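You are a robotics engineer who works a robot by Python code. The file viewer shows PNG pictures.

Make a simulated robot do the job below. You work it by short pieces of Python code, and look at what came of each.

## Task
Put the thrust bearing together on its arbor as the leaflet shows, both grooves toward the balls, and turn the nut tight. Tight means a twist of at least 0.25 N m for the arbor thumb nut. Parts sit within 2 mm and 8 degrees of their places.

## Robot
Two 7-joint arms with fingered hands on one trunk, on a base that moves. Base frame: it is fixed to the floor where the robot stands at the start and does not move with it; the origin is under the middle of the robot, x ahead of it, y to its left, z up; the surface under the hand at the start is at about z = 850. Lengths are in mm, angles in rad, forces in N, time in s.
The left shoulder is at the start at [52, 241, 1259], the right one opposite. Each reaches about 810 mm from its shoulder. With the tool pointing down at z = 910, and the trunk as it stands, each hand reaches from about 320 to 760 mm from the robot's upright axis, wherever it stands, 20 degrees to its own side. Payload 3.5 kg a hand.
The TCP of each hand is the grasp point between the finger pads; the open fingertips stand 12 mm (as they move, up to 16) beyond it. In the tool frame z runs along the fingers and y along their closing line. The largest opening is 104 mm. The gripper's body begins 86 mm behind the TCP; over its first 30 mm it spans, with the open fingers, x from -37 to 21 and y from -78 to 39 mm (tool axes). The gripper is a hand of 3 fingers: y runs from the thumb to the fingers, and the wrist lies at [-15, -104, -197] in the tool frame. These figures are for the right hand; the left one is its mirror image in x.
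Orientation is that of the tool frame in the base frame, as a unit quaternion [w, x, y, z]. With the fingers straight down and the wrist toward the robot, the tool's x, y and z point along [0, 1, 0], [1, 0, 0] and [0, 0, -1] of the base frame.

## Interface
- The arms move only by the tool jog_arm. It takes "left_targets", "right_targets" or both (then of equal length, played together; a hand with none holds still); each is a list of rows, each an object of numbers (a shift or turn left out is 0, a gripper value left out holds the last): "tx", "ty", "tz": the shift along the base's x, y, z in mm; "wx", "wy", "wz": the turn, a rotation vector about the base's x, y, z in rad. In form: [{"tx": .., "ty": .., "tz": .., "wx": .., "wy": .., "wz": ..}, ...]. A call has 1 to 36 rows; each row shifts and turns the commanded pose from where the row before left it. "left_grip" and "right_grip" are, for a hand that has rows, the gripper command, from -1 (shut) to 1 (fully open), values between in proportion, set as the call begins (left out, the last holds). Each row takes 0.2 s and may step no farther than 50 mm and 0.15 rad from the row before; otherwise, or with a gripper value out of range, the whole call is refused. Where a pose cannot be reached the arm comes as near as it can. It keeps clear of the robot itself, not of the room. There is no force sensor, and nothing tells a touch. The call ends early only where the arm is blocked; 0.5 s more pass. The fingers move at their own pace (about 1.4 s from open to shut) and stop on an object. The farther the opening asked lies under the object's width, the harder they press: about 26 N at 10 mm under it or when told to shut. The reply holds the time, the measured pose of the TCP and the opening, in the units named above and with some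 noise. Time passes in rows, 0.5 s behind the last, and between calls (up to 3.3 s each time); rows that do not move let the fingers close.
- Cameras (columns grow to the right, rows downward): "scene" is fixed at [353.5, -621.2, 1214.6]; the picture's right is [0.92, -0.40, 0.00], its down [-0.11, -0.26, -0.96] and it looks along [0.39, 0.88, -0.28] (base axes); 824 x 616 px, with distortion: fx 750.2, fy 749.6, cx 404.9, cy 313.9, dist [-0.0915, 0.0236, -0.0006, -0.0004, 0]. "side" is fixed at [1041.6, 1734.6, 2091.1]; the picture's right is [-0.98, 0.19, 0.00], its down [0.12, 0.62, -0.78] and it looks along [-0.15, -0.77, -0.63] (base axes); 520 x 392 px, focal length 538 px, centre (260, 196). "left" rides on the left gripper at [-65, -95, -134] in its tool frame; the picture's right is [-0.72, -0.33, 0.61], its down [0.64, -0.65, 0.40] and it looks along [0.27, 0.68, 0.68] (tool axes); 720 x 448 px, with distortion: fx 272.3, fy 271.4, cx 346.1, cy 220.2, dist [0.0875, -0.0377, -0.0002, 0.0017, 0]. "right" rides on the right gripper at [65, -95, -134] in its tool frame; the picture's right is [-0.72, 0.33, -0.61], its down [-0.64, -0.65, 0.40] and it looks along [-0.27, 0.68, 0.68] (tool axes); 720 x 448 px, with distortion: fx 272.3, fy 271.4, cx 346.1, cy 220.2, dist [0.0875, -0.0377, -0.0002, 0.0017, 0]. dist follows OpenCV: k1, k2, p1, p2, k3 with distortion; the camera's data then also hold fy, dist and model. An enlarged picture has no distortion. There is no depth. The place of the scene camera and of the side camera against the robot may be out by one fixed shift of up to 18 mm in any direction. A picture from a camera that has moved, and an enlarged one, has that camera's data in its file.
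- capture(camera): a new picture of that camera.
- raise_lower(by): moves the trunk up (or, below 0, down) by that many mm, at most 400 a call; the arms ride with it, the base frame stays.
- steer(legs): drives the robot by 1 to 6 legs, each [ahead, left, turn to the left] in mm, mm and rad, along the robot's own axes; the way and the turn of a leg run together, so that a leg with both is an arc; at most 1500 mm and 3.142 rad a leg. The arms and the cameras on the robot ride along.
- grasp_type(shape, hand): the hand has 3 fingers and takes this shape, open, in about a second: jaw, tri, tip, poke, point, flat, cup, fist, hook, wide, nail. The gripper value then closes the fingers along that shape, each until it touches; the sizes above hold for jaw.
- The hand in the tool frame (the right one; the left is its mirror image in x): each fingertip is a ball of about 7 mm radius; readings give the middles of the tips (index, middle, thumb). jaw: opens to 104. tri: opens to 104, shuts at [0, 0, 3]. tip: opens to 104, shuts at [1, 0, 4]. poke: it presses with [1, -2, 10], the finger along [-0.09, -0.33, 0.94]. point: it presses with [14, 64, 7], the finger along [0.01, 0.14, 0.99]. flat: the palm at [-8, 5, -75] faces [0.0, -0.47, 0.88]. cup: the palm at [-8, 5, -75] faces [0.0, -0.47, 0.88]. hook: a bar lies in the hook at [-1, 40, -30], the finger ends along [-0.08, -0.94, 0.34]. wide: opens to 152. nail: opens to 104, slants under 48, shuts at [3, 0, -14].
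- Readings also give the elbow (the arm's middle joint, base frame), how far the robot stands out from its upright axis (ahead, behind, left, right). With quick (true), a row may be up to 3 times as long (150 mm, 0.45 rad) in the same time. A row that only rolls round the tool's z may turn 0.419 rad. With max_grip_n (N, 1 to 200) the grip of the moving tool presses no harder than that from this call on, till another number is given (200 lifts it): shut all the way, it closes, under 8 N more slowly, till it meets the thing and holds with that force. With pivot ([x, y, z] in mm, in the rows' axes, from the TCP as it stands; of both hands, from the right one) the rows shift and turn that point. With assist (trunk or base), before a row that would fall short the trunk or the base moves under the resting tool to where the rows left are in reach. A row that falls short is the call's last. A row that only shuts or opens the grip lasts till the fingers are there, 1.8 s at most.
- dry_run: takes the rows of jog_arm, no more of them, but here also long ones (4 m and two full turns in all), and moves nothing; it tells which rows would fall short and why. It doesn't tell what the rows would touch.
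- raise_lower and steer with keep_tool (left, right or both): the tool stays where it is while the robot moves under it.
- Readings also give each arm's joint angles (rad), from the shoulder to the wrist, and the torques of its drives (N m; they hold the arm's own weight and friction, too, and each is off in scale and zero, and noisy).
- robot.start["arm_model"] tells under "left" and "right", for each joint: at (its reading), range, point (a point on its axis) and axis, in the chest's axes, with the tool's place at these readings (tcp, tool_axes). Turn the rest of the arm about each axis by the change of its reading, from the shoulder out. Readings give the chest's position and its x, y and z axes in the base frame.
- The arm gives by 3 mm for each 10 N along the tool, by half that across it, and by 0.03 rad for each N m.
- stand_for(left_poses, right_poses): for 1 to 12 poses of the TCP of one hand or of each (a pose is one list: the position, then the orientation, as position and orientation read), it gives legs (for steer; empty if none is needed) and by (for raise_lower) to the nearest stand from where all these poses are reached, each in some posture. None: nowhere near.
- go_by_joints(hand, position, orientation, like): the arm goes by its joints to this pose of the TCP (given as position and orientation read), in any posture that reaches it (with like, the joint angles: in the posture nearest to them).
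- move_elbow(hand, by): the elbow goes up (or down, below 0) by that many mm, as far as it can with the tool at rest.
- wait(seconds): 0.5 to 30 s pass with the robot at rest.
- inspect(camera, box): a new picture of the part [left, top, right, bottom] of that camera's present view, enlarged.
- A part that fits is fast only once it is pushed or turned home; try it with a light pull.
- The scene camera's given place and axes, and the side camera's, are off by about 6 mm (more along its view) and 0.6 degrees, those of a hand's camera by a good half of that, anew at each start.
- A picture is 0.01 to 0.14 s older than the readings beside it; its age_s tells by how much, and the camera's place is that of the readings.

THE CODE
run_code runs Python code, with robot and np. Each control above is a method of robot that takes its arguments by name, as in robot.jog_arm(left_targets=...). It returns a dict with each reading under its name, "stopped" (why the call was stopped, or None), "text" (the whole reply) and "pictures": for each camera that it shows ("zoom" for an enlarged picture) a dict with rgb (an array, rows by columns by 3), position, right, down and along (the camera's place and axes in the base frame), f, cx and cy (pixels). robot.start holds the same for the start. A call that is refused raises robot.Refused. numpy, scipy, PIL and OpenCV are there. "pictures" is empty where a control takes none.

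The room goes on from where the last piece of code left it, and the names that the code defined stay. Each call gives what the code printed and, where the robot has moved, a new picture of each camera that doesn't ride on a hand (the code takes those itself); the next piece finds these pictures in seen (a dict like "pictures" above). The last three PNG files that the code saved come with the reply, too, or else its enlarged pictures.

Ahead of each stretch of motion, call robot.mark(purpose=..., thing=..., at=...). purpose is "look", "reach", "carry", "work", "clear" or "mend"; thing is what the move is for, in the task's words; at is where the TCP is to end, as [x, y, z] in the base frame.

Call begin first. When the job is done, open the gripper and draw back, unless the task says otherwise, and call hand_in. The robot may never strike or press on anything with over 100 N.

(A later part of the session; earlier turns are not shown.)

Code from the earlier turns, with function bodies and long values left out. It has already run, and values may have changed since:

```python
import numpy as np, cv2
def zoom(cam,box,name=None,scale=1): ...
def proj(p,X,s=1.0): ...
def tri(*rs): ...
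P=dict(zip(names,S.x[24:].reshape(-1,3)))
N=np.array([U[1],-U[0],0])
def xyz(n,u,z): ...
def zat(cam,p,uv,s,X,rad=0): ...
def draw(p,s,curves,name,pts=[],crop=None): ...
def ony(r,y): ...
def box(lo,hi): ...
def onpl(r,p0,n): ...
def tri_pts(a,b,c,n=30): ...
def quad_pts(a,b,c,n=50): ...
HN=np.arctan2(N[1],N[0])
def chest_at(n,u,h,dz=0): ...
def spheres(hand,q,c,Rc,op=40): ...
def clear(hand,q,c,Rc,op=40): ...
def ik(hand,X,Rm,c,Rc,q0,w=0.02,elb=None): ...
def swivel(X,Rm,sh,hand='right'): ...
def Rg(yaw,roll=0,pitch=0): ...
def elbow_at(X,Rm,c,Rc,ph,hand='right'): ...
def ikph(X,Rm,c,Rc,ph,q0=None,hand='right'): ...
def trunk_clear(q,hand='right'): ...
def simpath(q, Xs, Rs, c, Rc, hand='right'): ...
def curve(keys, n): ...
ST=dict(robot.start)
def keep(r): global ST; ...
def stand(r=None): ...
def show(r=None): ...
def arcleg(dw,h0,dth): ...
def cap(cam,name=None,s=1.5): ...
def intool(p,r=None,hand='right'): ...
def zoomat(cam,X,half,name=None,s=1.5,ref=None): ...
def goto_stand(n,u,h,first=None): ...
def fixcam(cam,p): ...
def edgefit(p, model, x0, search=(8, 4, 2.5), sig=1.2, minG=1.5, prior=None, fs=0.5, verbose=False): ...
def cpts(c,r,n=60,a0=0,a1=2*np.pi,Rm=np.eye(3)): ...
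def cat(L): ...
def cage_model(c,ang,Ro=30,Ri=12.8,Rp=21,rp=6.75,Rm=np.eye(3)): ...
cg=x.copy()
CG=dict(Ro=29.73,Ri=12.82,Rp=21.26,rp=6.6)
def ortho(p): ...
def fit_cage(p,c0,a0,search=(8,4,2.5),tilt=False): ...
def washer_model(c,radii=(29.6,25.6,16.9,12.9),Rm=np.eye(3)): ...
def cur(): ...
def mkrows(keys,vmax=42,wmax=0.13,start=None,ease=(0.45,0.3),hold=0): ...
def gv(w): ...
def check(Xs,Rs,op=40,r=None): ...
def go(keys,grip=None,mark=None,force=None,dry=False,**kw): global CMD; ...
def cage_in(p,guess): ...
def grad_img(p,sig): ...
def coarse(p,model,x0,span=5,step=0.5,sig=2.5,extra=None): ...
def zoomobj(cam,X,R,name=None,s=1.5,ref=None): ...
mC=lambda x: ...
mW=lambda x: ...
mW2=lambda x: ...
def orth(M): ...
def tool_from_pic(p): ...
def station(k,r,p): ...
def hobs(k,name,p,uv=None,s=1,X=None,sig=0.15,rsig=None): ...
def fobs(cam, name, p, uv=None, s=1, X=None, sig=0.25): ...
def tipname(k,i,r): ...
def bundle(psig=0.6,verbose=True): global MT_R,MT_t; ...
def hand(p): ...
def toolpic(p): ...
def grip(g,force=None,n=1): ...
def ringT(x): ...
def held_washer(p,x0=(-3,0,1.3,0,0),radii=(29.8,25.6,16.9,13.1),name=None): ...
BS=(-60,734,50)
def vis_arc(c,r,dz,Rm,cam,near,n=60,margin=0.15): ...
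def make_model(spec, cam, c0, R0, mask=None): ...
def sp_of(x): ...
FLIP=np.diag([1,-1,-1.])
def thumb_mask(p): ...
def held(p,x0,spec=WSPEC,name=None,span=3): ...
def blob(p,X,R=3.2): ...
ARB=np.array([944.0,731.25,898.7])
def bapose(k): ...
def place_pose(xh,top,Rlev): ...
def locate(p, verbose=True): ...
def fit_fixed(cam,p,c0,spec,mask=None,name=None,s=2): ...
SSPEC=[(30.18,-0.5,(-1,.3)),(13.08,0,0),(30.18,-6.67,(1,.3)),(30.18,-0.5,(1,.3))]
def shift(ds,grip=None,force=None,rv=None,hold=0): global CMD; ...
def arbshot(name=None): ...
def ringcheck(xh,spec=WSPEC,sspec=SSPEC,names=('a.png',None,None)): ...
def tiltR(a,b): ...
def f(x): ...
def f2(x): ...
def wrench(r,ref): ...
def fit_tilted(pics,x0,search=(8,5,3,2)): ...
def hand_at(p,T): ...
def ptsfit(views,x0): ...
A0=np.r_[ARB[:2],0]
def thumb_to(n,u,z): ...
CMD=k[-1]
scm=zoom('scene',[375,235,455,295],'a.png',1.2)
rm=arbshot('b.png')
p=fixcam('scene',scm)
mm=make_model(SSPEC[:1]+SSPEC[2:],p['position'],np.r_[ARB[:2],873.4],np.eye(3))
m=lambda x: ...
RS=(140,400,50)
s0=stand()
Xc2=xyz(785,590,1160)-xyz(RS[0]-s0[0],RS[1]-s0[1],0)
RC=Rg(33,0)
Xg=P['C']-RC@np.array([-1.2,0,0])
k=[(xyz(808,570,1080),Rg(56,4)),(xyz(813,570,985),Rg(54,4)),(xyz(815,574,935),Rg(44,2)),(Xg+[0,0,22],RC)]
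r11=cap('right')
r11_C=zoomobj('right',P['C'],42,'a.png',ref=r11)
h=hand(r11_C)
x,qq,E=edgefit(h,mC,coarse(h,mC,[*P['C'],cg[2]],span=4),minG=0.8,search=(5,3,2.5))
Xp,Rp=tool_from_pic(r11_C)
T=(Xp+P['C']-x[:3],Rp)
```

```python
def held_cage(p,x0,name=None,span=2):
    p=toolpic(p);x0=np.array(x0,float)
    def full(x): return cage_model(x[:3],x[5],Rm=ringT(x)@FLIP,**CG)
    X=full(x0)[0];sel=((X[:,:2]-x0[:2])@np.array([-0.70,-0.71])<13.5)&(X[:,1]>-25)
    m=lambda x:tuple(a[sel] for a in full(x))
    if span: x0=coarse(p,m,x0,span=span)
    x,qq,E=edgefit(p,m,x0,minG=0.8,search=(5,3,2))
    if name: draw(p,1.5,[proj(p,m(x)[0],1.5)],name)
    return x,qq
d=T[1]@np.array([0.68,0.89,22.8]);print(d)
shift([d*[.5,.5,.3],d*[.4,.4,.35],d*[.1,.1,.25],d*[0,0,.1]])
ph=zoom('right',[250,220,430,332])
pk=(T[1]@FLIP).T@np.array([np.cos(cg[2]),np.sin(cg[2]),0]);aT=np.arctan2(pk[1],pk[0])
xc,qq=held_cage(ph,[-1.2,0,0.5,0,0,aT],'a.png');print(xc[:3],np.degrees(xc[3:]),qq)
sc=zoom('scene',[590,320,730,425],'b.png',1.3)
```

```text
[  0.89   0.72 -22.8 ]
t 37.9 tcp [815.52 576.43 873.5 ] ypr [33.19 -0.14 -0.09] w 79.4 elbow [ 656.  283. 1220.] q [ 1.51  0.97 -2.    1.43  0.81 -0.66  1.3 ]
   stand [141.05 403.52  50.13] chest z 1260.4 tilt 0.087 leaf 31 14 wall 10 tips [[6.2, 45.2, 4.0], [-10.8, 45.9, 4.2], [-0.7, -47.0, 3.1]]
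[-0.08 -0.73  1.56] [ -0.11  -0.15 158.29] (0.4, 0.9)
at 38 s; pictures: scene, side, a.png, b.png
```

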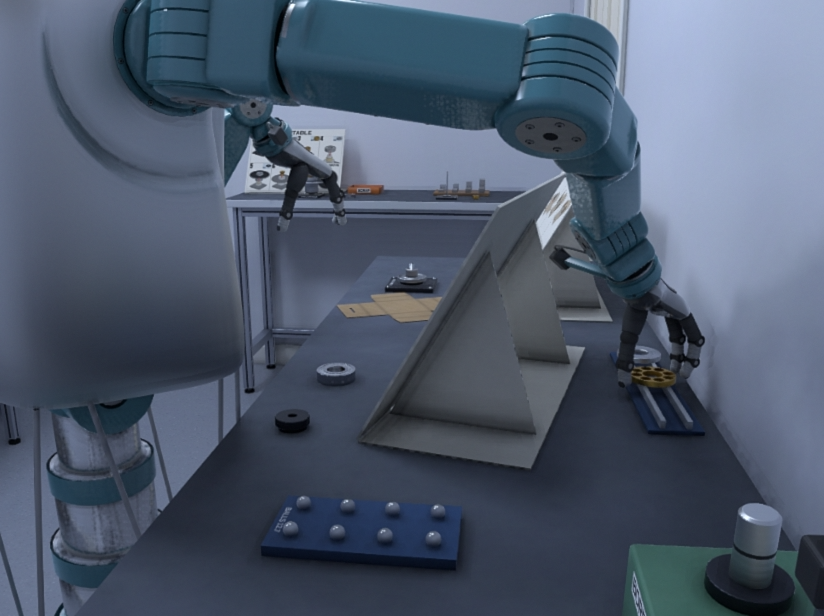

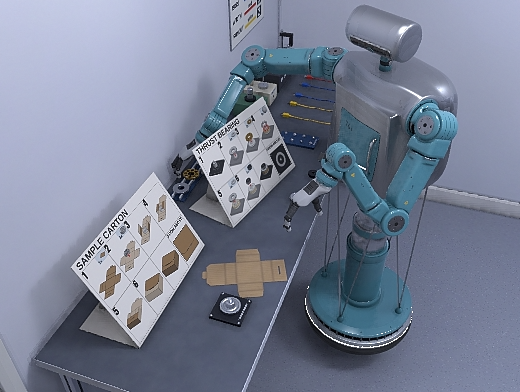

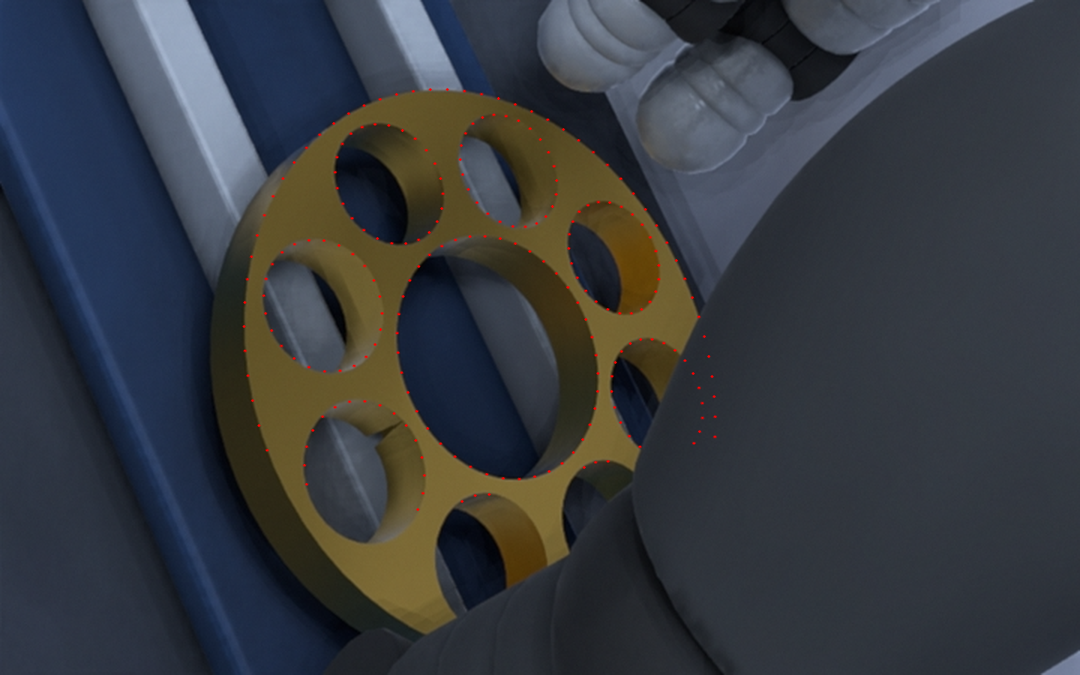

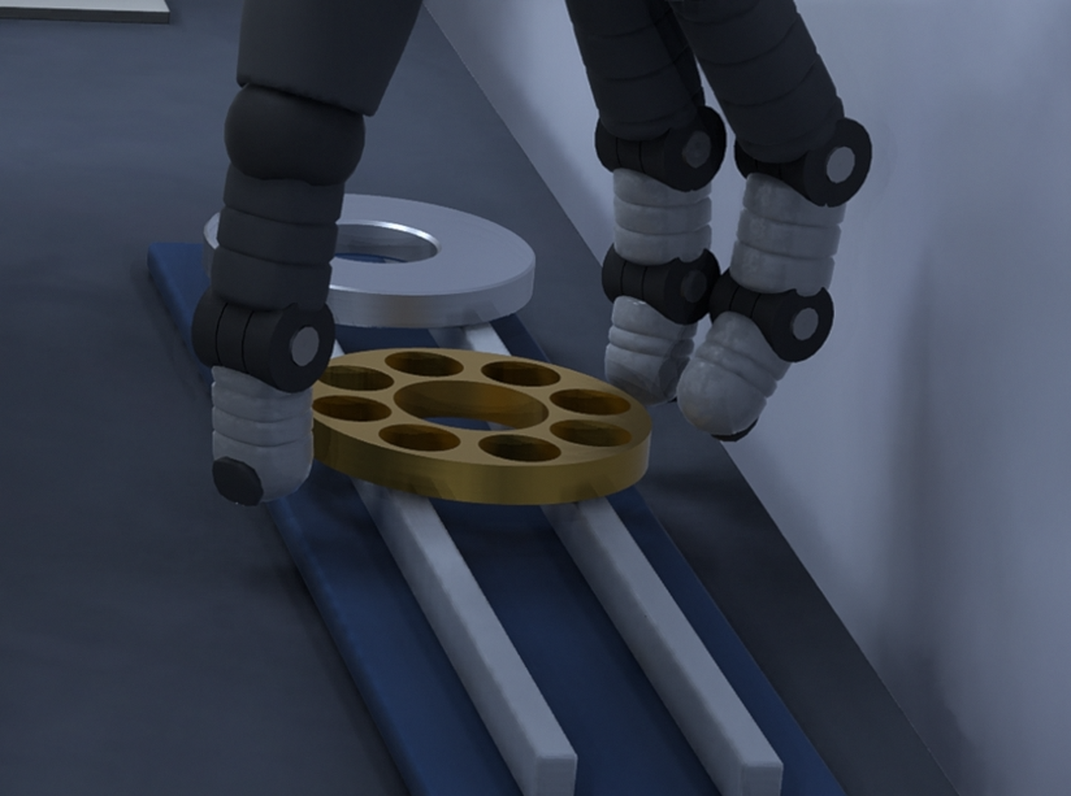

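```python
d=T[1]@np.array([1.0,-0.2,1.1])
shift([d],grip=-1,force=7,hold=6)
ph=zoom('right',[250,220,430,332])
xc,qq=held_cage(ph,xc,'a.png');print(xc[:3],np.degrees(xc[3:]),qq)
sc=zoom('scene',[590,320,730,425],'b.png',1.3)
```

```text
t 40.3 tcp [813.64 578.22 874.  ] ypr [33.19 -0.14 -0.09] w 51.4 elbow [ 656.  284. 1218.] q [ 1.51  0.96 -2.    1.43  0.8  -0.67  1.3 ]
   stand [141.05 403.52  50.13] chest z 1260.4 tilt 0.087 leaf 30 14 wall 11 tips [[6.4, 29.8, 3.7], [-11.2, 30.3, 4.3], [0.1, -37.4, 3.7]]
[-2.25 -2.92 -0.15] [  0.48   0.81 159.1 ] (0.41, 0.87)
at 40 s; pictures: scene, side, a.png, b.png
```

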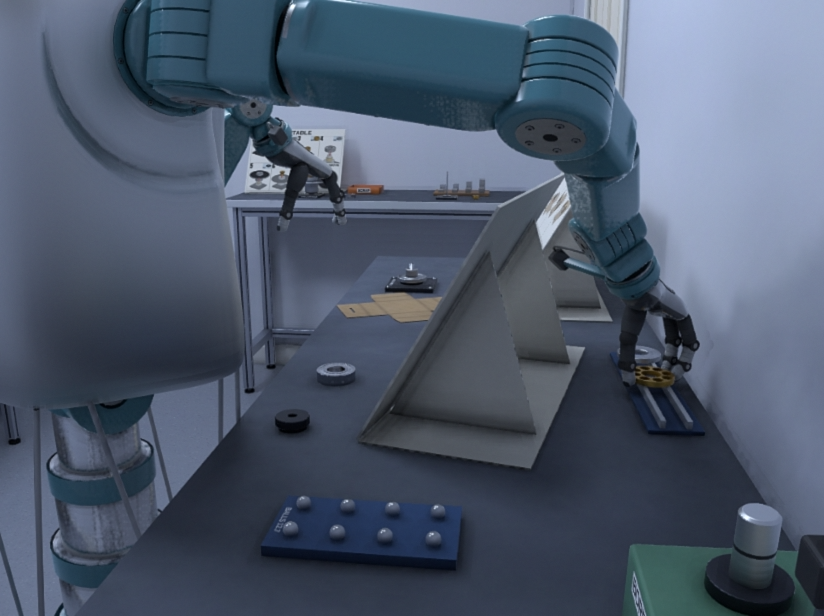

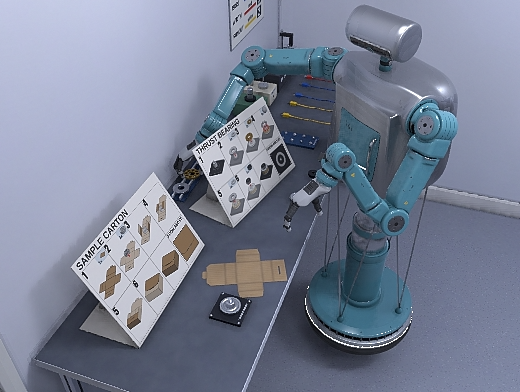

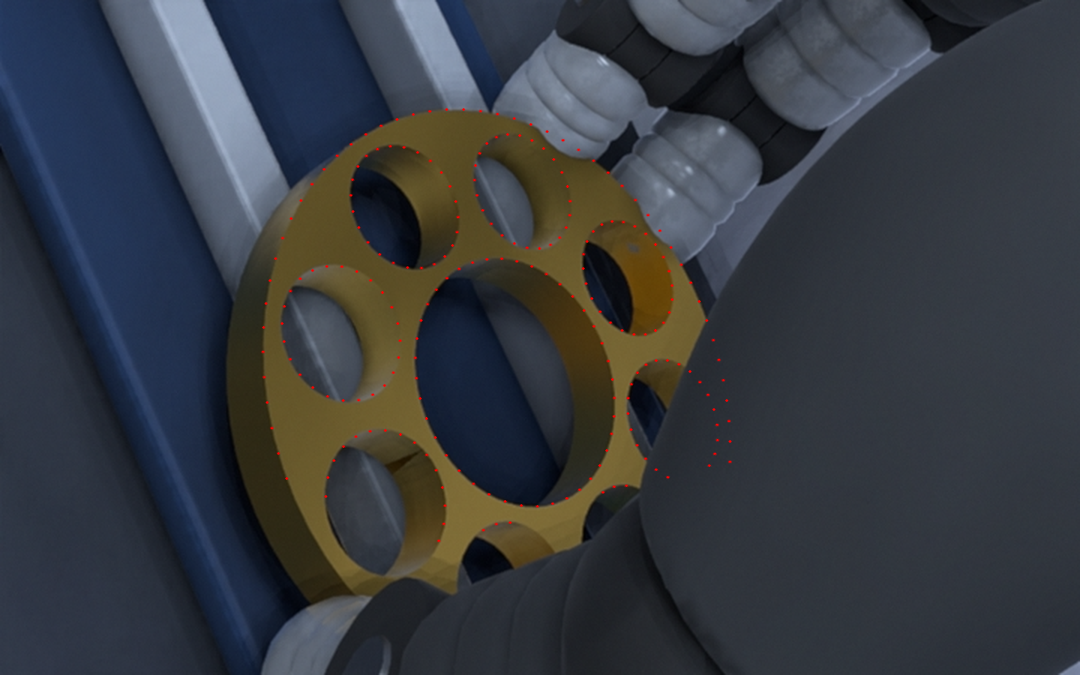

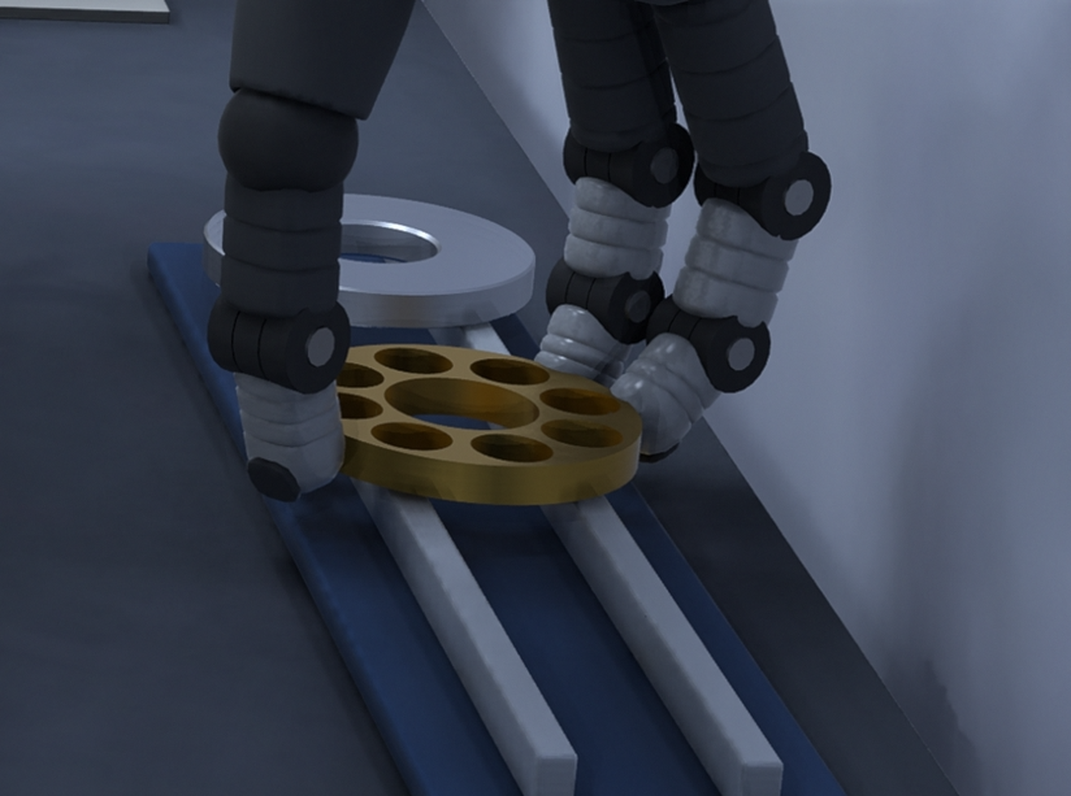

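```python
robot.mark(purpose='carry',thing='ball cage',at=[float(v) for v in np.r_[ARB[:2],880]])
shift([(0,0,4),(0,0,8),(0,0,8)])
ph=zoom('right',[250,220,430,332])
xc,qq=held_cage(ph,xc,'a.png');print(xc[:3],np.degrees(xc[3:]),qq)
sc=zoom('scene',[590,310,730,415],'b.png',1.3)
```

```text
t 41.4 tcp [814.48 579.53 893.2 ] ypr [33.19 -0.14 -0.09] w 51.4 elbow [ 658.  281. 1225.] q [ 1.55  0.99 -1.99  1.47  0.84 -0.7   1.26]
   stand [141.05 403.52  50.13] chest z 1260.4 tilt 0.087 leaf 34 15 wall 10 tips [[6.4, 29.8, 3.7], [-11.2, 30.3, 4.3], [0.1, -37.4, 3.7]]
[-2.23 -3.1  -0.32] [  0.52   1.97 159.17] (0.36, 0.9)
at 41 s; pictures: scene, side, a.png, b.png
```

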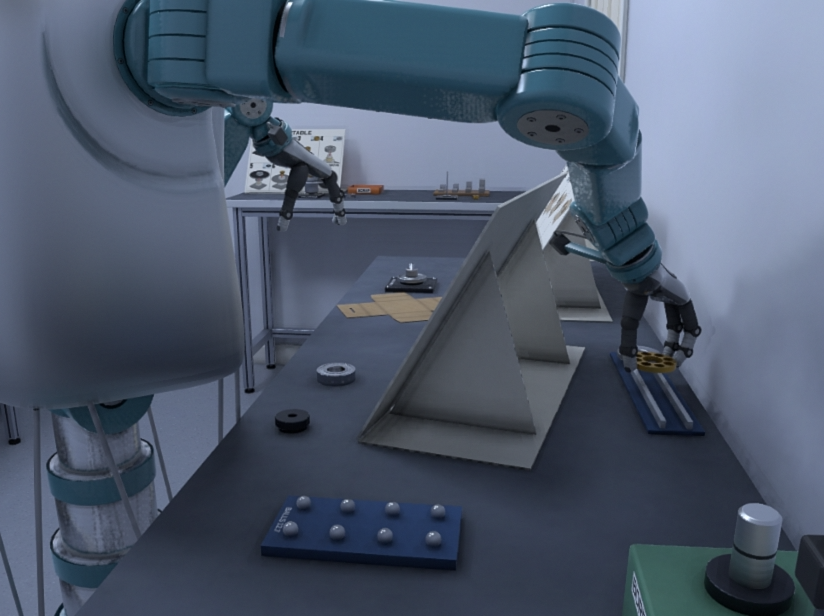

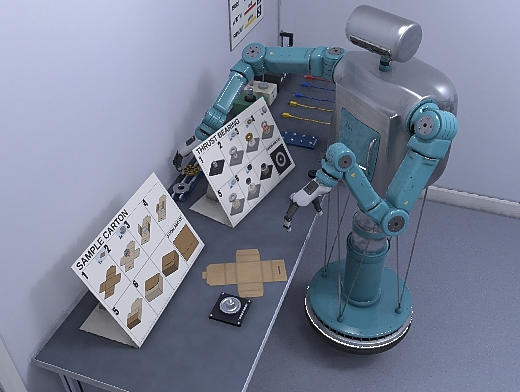

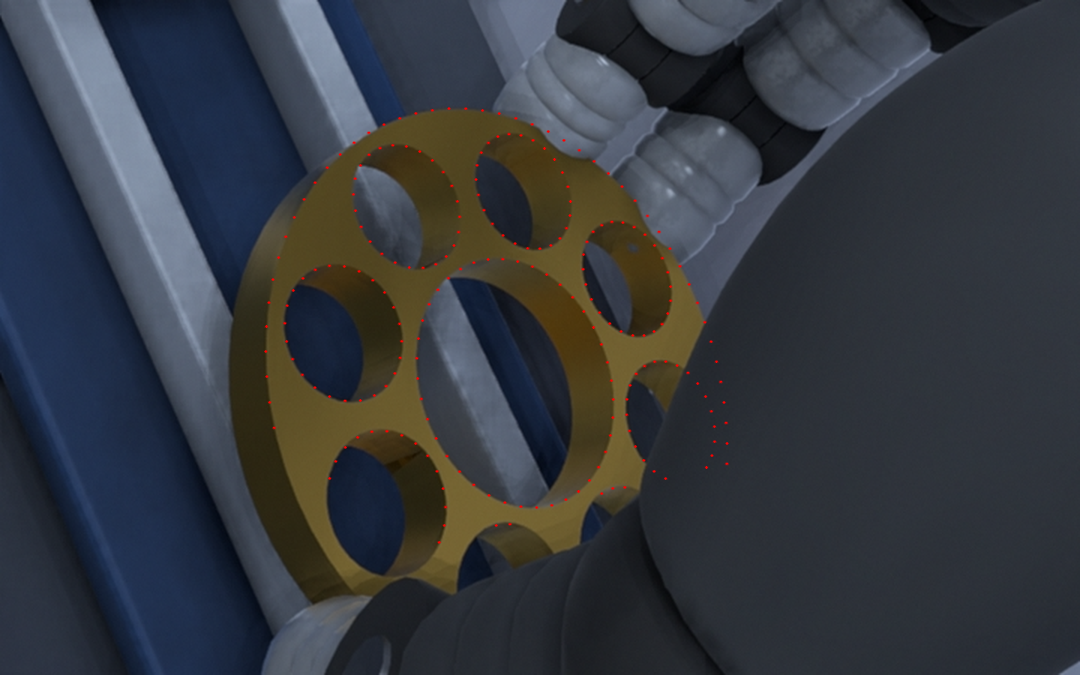

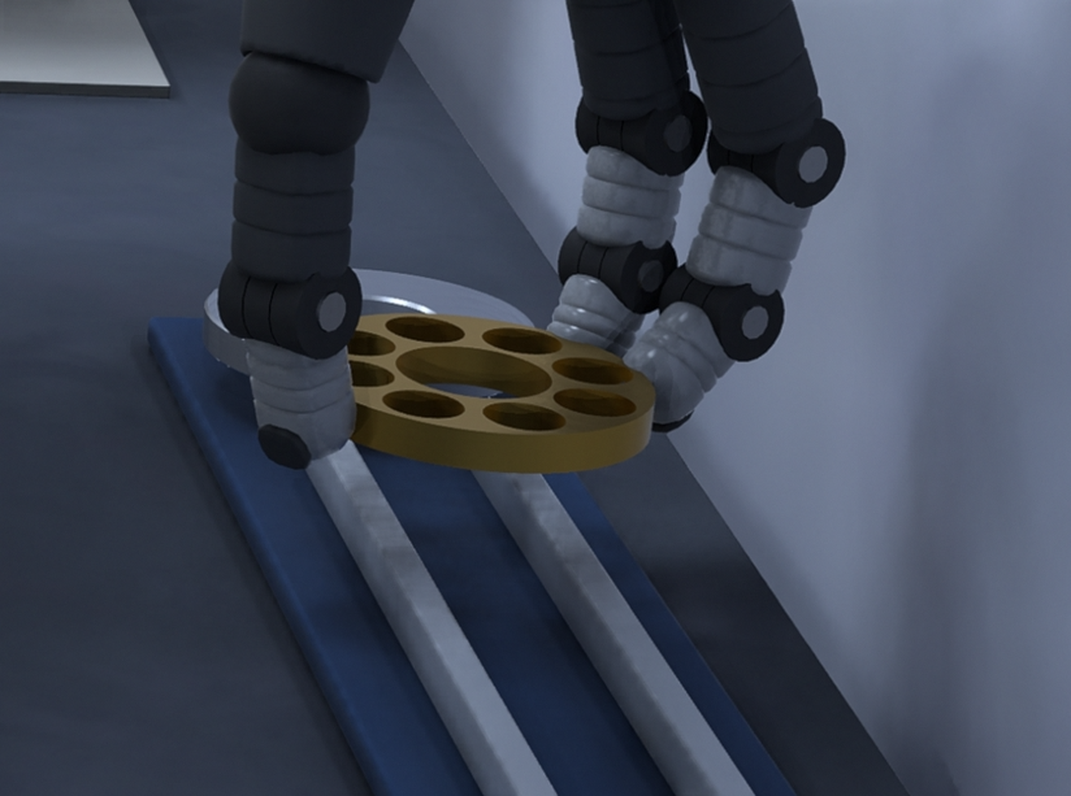

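```python
s0=stand();Xcar=ARB-xyz(BS[0]-s0[0],BS[1]-s0[1],0);Xcar[2]=1160
Rp_=Rg(53.5)@ringT(xc).T
k=[(xyz(815,574,935),Rg(45,2)),(xyz(813,570,985),Rg(54,4)),(xyz(808,570,1080),Rg(56,4)),(xyz(780,610,1150),Rg(55,2)),(xyz(715,690,1168),Rp_),(Xcar,Rp_)]
S_=cur();rows,Xs,Rs=mkrows(k,start=S_,vmax=36);check(Xs,Rs)
go(k,start=S_,vmax=36,mark=('carry','ball cage',np.r_[ARB[:2],880]))
ph=zoom('right',[250,220,430,332]);xc,qq=held_cage(ph,xc,'a.png');print(xc[:3],np.degrees(xc[3:]),qq)
if qq[1]>0.6 and abs(xc[4])<0.08:
    r=goto_stand(*BS);show()
    ph=zoom('right',[250,220,430,332]);xc,qq=held_cage(ph,xc);print(xc[:3],np.degrees(xc[3:]),qq)
    pa=arbshot('b.png');T=locate(pa);print(T[0],ST['right_position'])
```

```text
model: ik err 0.0 leaf [(33, 15), (39, 19), (36, 27), (27, 27), (36, 27), (61, 27), (91, 27), (105, 26), (98, 26), (85, 26), (74, 26), (70, 26), (63, 24), (70, 24), (81, 24), (87, 24)] wall 12 end q [ 2.03  0.5  -1.82  1.46  1.35 -1.16  0.97] elbow [ 617.  413. 1354.]
t 44.9 tcp [ 637.71  778.17 1159.4 ] ypr [53.44  0.6  -1.75] w 50.9 elbow [ 612.  411. 1366.] q [ 2.07  0.49 -1.89  1.47  1.39 -1.12  0.98]
   stand [141.05 403.52  50.13] chest z 1264.8 tilt 0.085 leaf 84 24 wall 199 tips [[4.8, 29.6, 4.8], [-11.2, 30.3, 4.3], [0.1, -37.4, 3.7]]
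[-2.27 -3.45 -0.27] [  0.31   2.2  158.71] (0.49, 0.87)
[[124.34 366.3   -0.  ]]
t 47.9 tcp [ 432.86 1106.49 1159.3 ] ypr [53.44  0.6  -1.75] w 51.8 elbow [ 410.  741. 1366.] q [ 2.07  0.49 -1.89  1.47  1.39 -1.11  0.98]
   stand [-65.49 730.37  50.07] chest z 1265.3 tilt 0.085 leaf 284 24 wall 404 tips [[6.2, 29.9, 3.8], [-11.2, 30.3, 4.3], [0.1, -37.4, 3.7]]
[-2.88 -3.66  0.13] [ -0.17   1.97 159.77] (0.46, 0.84)
screws 4 corr [ 0.83 -0.73  0.04] [-0.01 -0.01 -0.03] res 1.36
[ 938.05  727.71 1159.45] [937.9, 729.4, 1159.3]
at 48 s; pictures: scene, side, a.png, b.png
```

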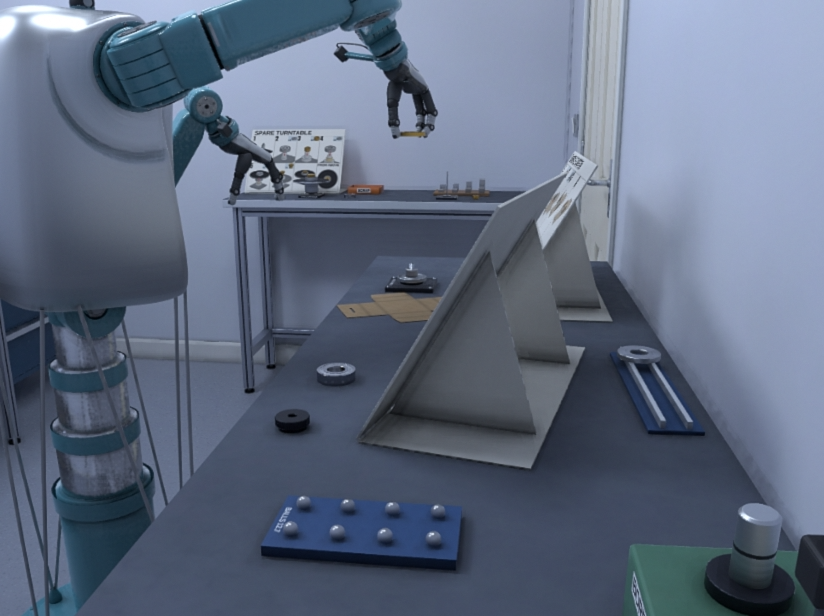

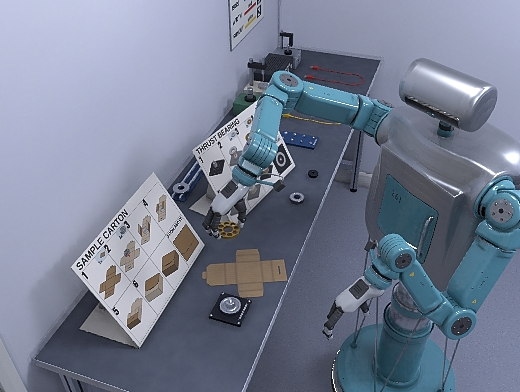

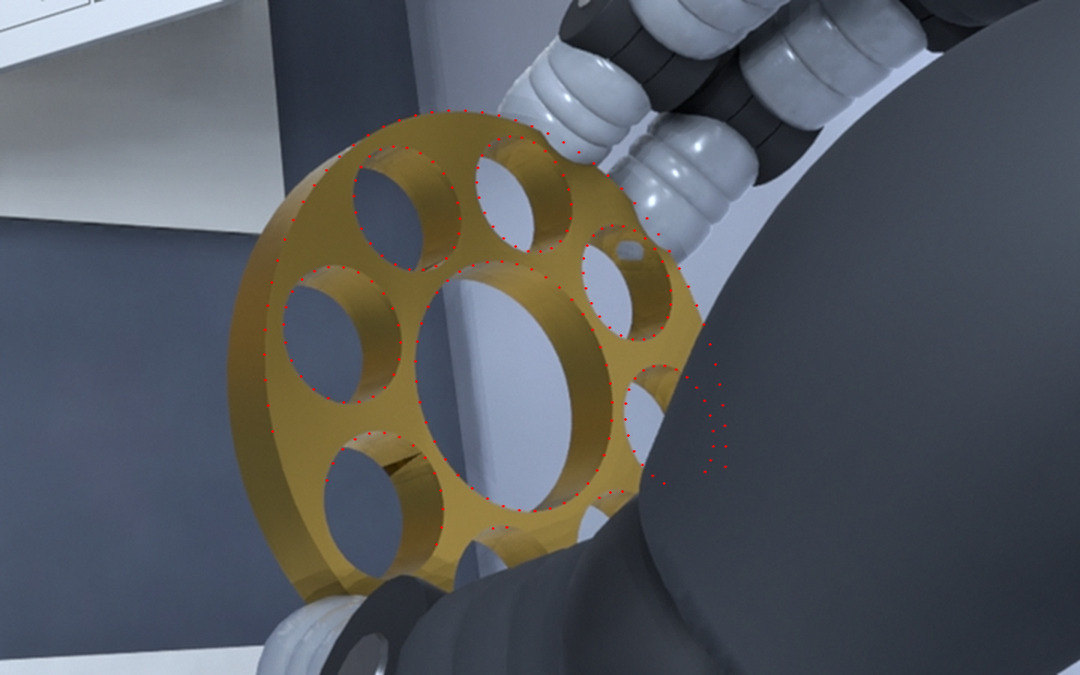

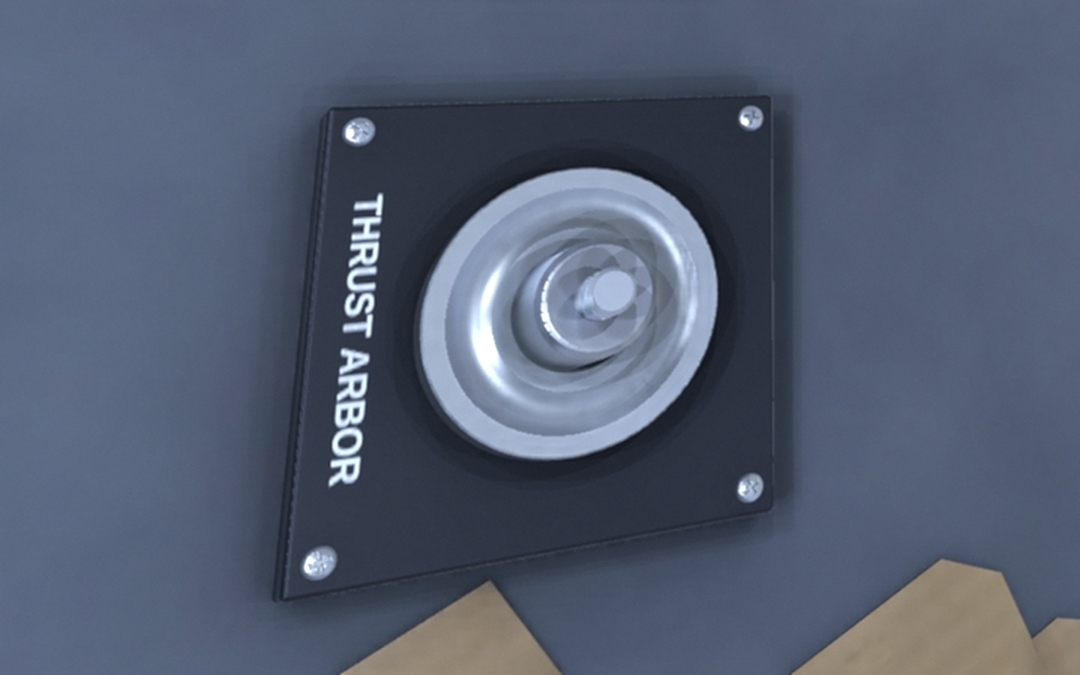

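```python
def cagecheck(xc):
    pa=arbshot();ph=zoom('right',[250,220,430,332]);x,qq=held_cage(ph,xc,'a.png',span=1)
    T=locate(pa);c=T[0]+T[1]@x[:3];Rr=T[1]@ringT(x)@FLIP;print('held',x[:3],np.degrees(x[3:]),qq,'cage (hand)',c-A0,'tilt',np.degrees(Rr[:2,2]))
    v=Rr@[np.cos(x[5]),np.sin(x[5]),0];ang=np.arctan2(v[1],v[0])
    sc=zoom('scene',[359,226,463,304],'b.png',1.3);sd=zoom('side',[200,273,260,323],'c.png',2);rs=[]
    for cam,p in(('side',sd),('scene',sc)):
        p=fixcam(cam,p);d=c-p['position'];d/=np.linalg.norm(d)
        y,q_,E=edgefit(p,mC,[*c,ang],minG=1,search=(4,2),prior=lambda y:[(y[:3]-c)@d*5]);rs.append((p['position'],(y[:3]-p['position'])/np.linalg.norm(y[:3]-p['position'])));print(q_,end=' ')
    X,e=tri(*rs);print('cage (fixed)',X-A0,e,'pocket angle from N',np.degrees(ang-HN)%45);return x,T,c,X
tgt=place_pose(xc,np.r_[ARB[:2],906],Rg(53.5))
go([(tgt[0]+[0,0,60],tgt[1]),tgt],start=T,ease=(0.45,0.2),vmax=40)
xc,T,c,X=cagecheck(xc)
```

```text
t 50.4 tcp [ 438.42 1117.48  904.2 ] ypr [53.43  1.06 -1.78] w 50.7 elbow [ 402.  782. 1232.] q [ 1.6   0.38 -2.05  1.29  0.94 -0.77  1.28]
   stand [-65.59 730.54  50.07] chest z 1265.1 tilt 0.086 leaf 155 24 wall 400 tips [[6.2, 29.9, 3.8], [-11.2, 30.3, 4.3], [2.1, -37.6, 2.8]]
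screws 3 corr [ 0.86 -0.46  0.96] [-0.01 -0.03  0.  ] res 4.49
held [-1.98 -3.38 -0.14] [  0.44   0.83 158.6 ] (0.41, 0.87) cage (hand) [  2.01   1.1  905.67] tilt [-0.09  1.33]
(0.43, 0.84) (0.52, 0.56) cage (fixed) [  2.26   1.39 905.09] [0.17, 0.17] pocket angle from N 32.069237675207795
at 50 s; pictures: scene, side, a.png, b.png, c.png
```

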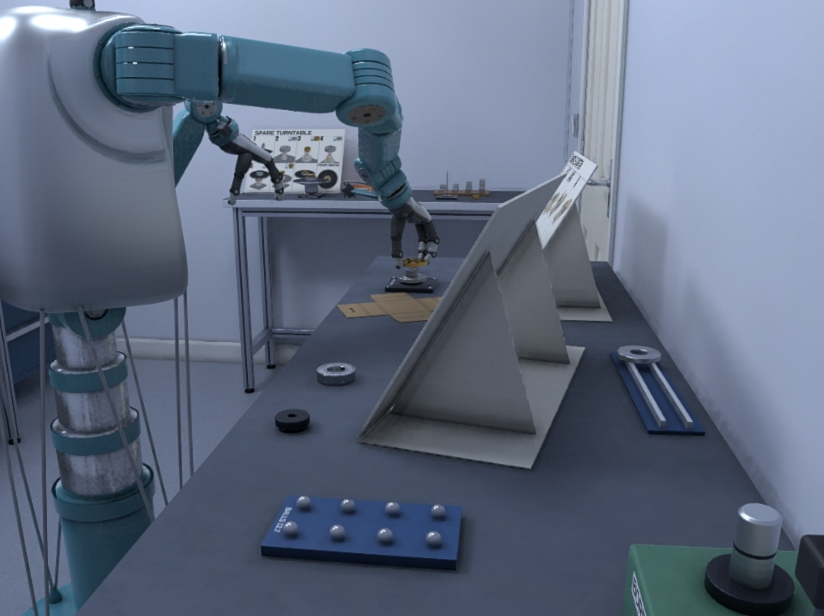

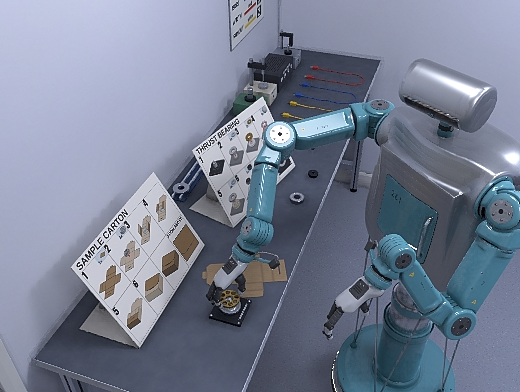

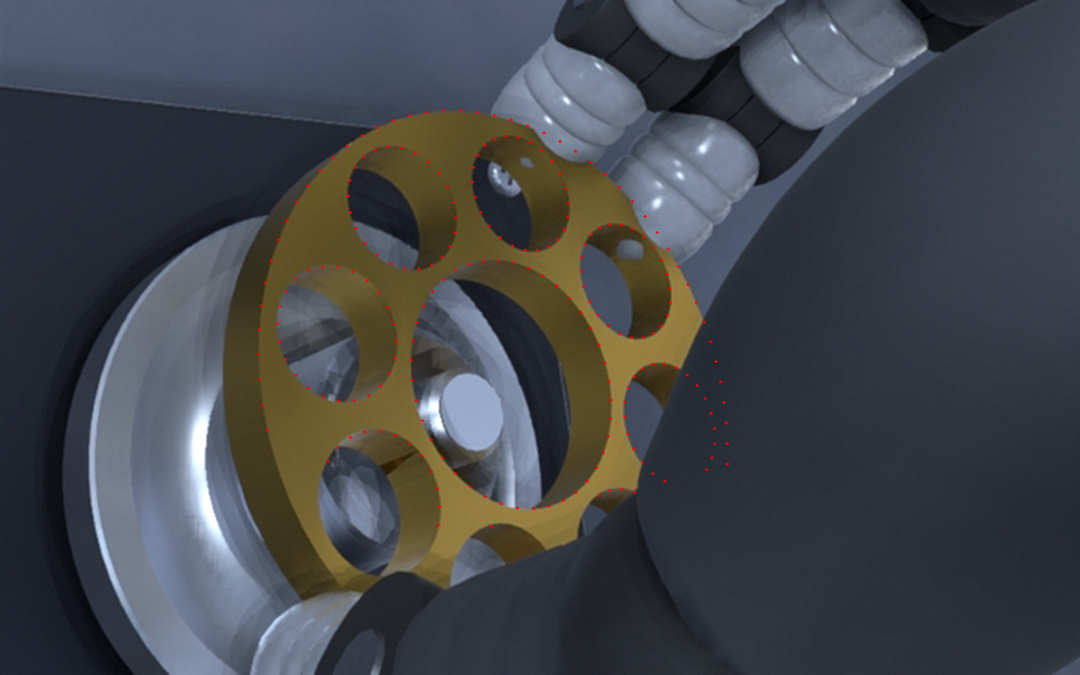

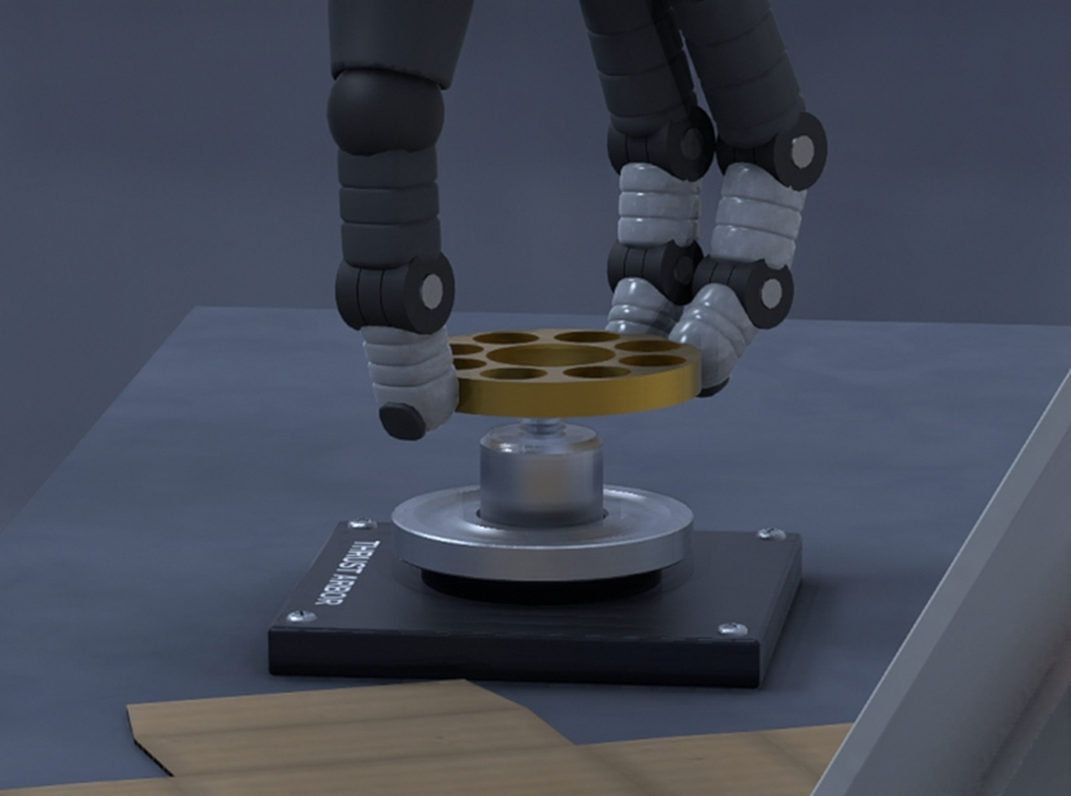

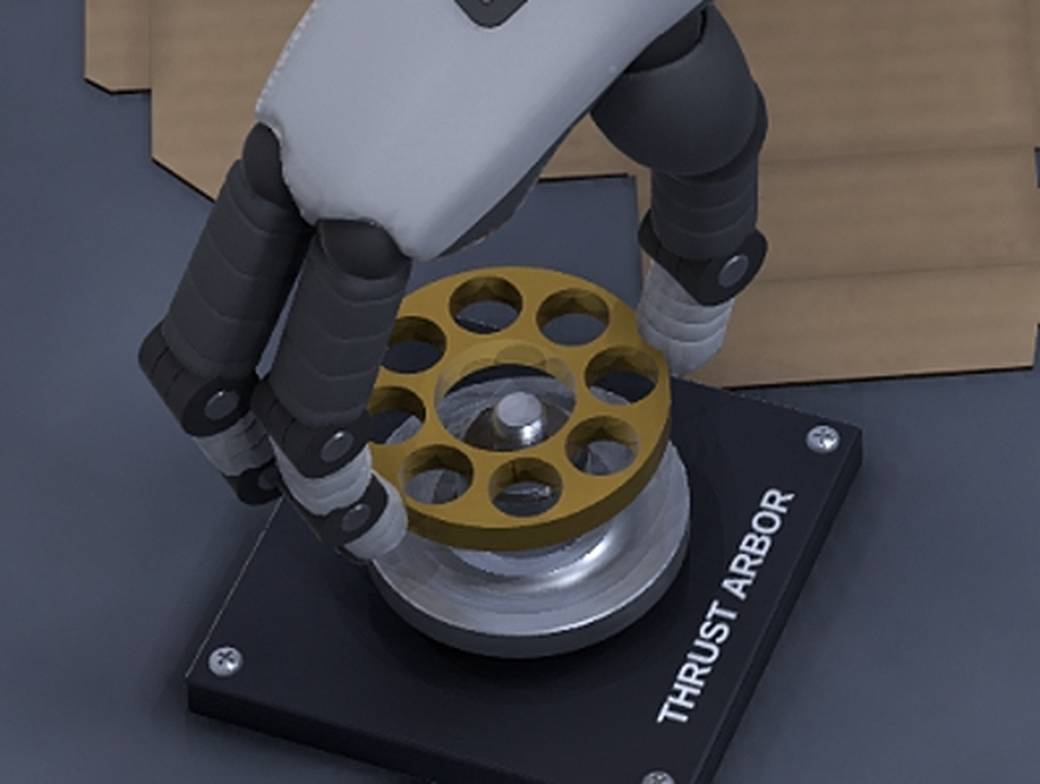

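```python
shift([(-1.4,-0.8,-3),(-0.75,-0.45,-3)],rv=np.array([0.012,0,0]))
xc,T,c,X=cagecheck(xc)
```

```text
t 51.2 tcp [ 436.28 1114.23  898.5 ] ypr [53.44  0.62 -1.29] w 50.7 elbow [ 405.  778. 1230.] q [ 1.59  0.39 -2.05  1.3   0.92 -0.76  1.3 ]
   stand [-65.59 730.54  50.07] chest z 1265.1 tilt 0.086 leaf 153 24 wall 401 tips [[6.2, 29.9, 3.8], [-11.2, 30.3, 4.3], [0.1, -38.5, 3.1]]
screws 2 corr [ 1.63  0.27 -0.25] [-0.    0.    0.01] res 0.14
held [-2.3  -3.36 -0.17] [  0.66   0.84 159.07] (0.41, 0.89) cage (hand) [ -0.78  -2.06 898.92] tilt [0.46 0.66]
(0.34, 0.88) (0.55, 0.75) cage (fixed) [ -0.8   -1.92 899.36] [0.01, 0.01] pocket angle from N 32.53182264984515
at 51 s; pictures: scene, side, a.png, b.png, c.png
```

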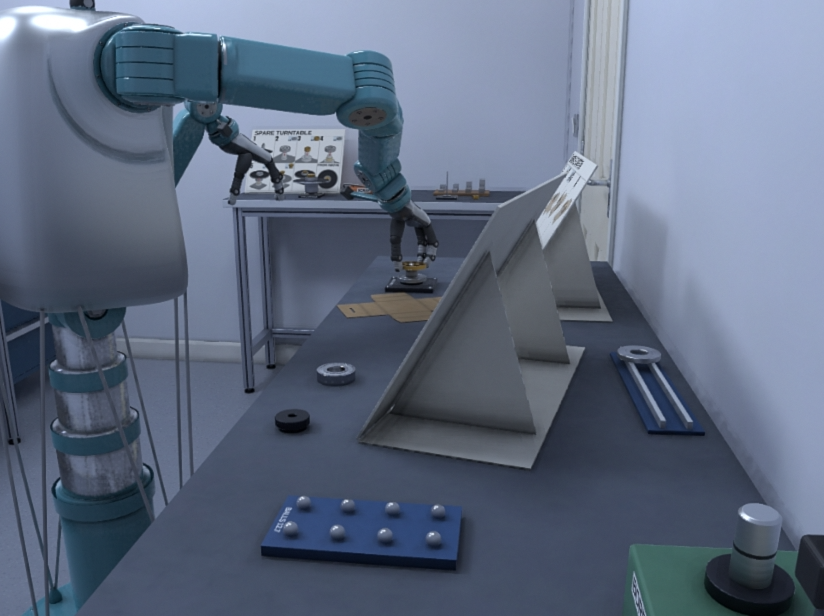

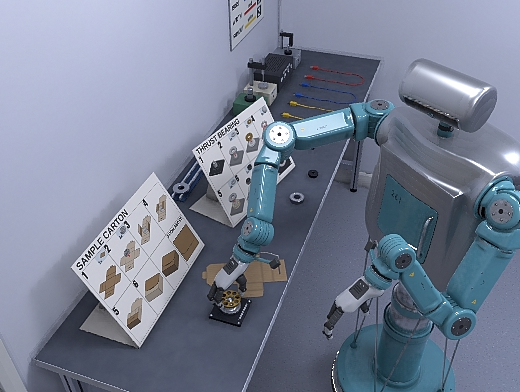

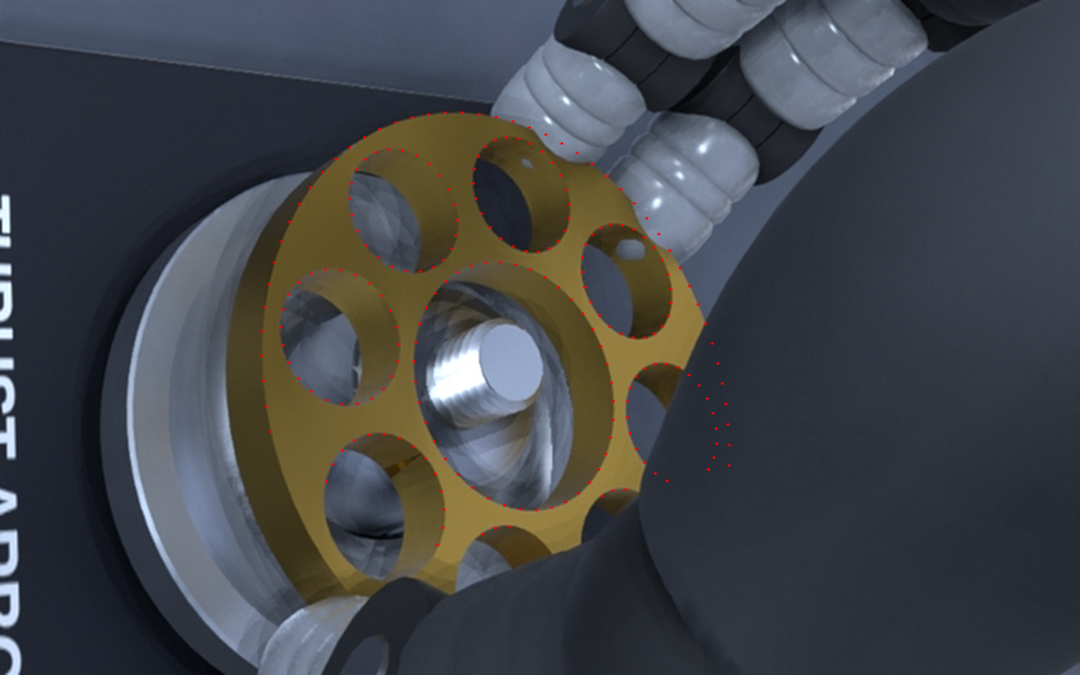

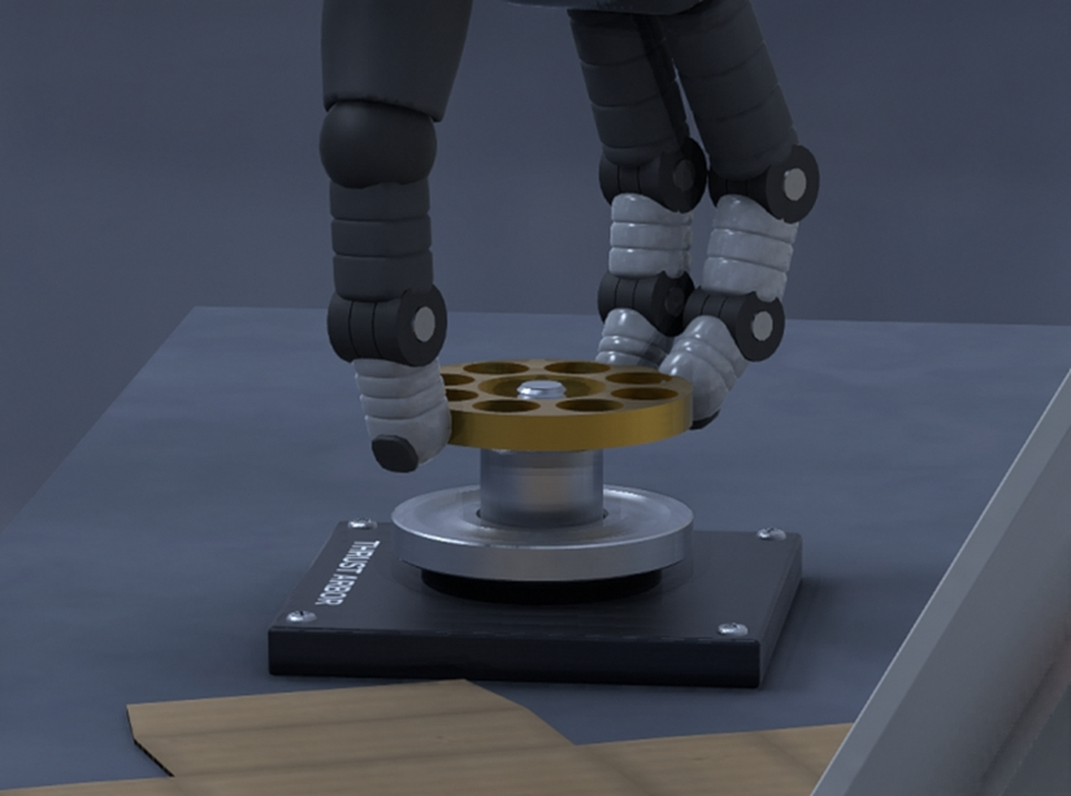

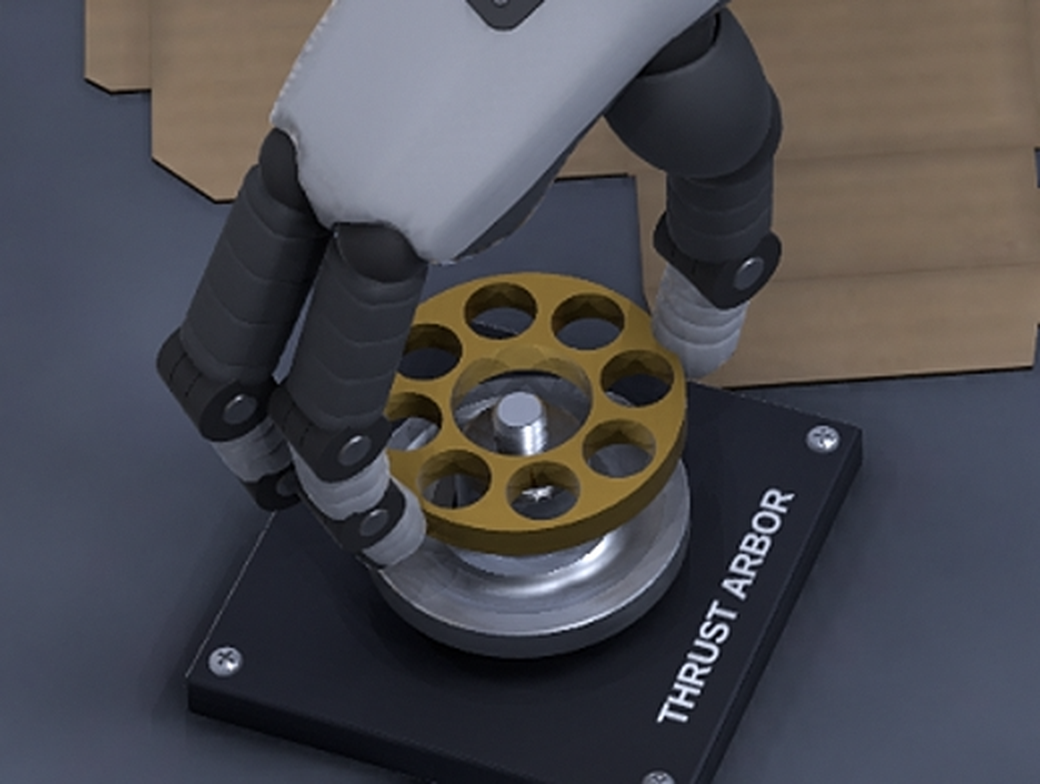

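```python
shift([(0.75,1.8,-1.2)],hold=1)
xc,T,c,X=cagecheck(xc)
```

```text
t 51.7 tcp [ 434.78 1115.78  900.1 ] ypr [53.44  0.62 -1.29] w 50.7 elbow [ 401.  781. 1229.] q [ 1.59  0.38 -2.05  1.29  0.92 -0.76  1.3 ]
   stand [-65.59 730.54  50.07] chest z 1265.1 tilt 0.086 leaf 154 24 wall 402 tips [[6.2, 29.9, 3.8], [-11.2, 30.3, 4.3], [0.1, -38.5, 3.1]]
screws 2 corr [ 1.69 -0.52 -0.07] [-0. -0.  0.] res 0.05
held [-2.29 -3.39 -0.21] [  0.65   0.88 159.13] (0.39, 0.88) cage (hand) [ -0.12   0.54 898.53] tilt [0.47 0.63]
(0.32, 0.88) (0.51, 0.72) cage (fixed) [  0.02   0.62 898.81] [0.04, 0.04] pocket angle from N 32.49066186081461
at 52 s; pictures: scene, side, a.png, b.png, c.png
```

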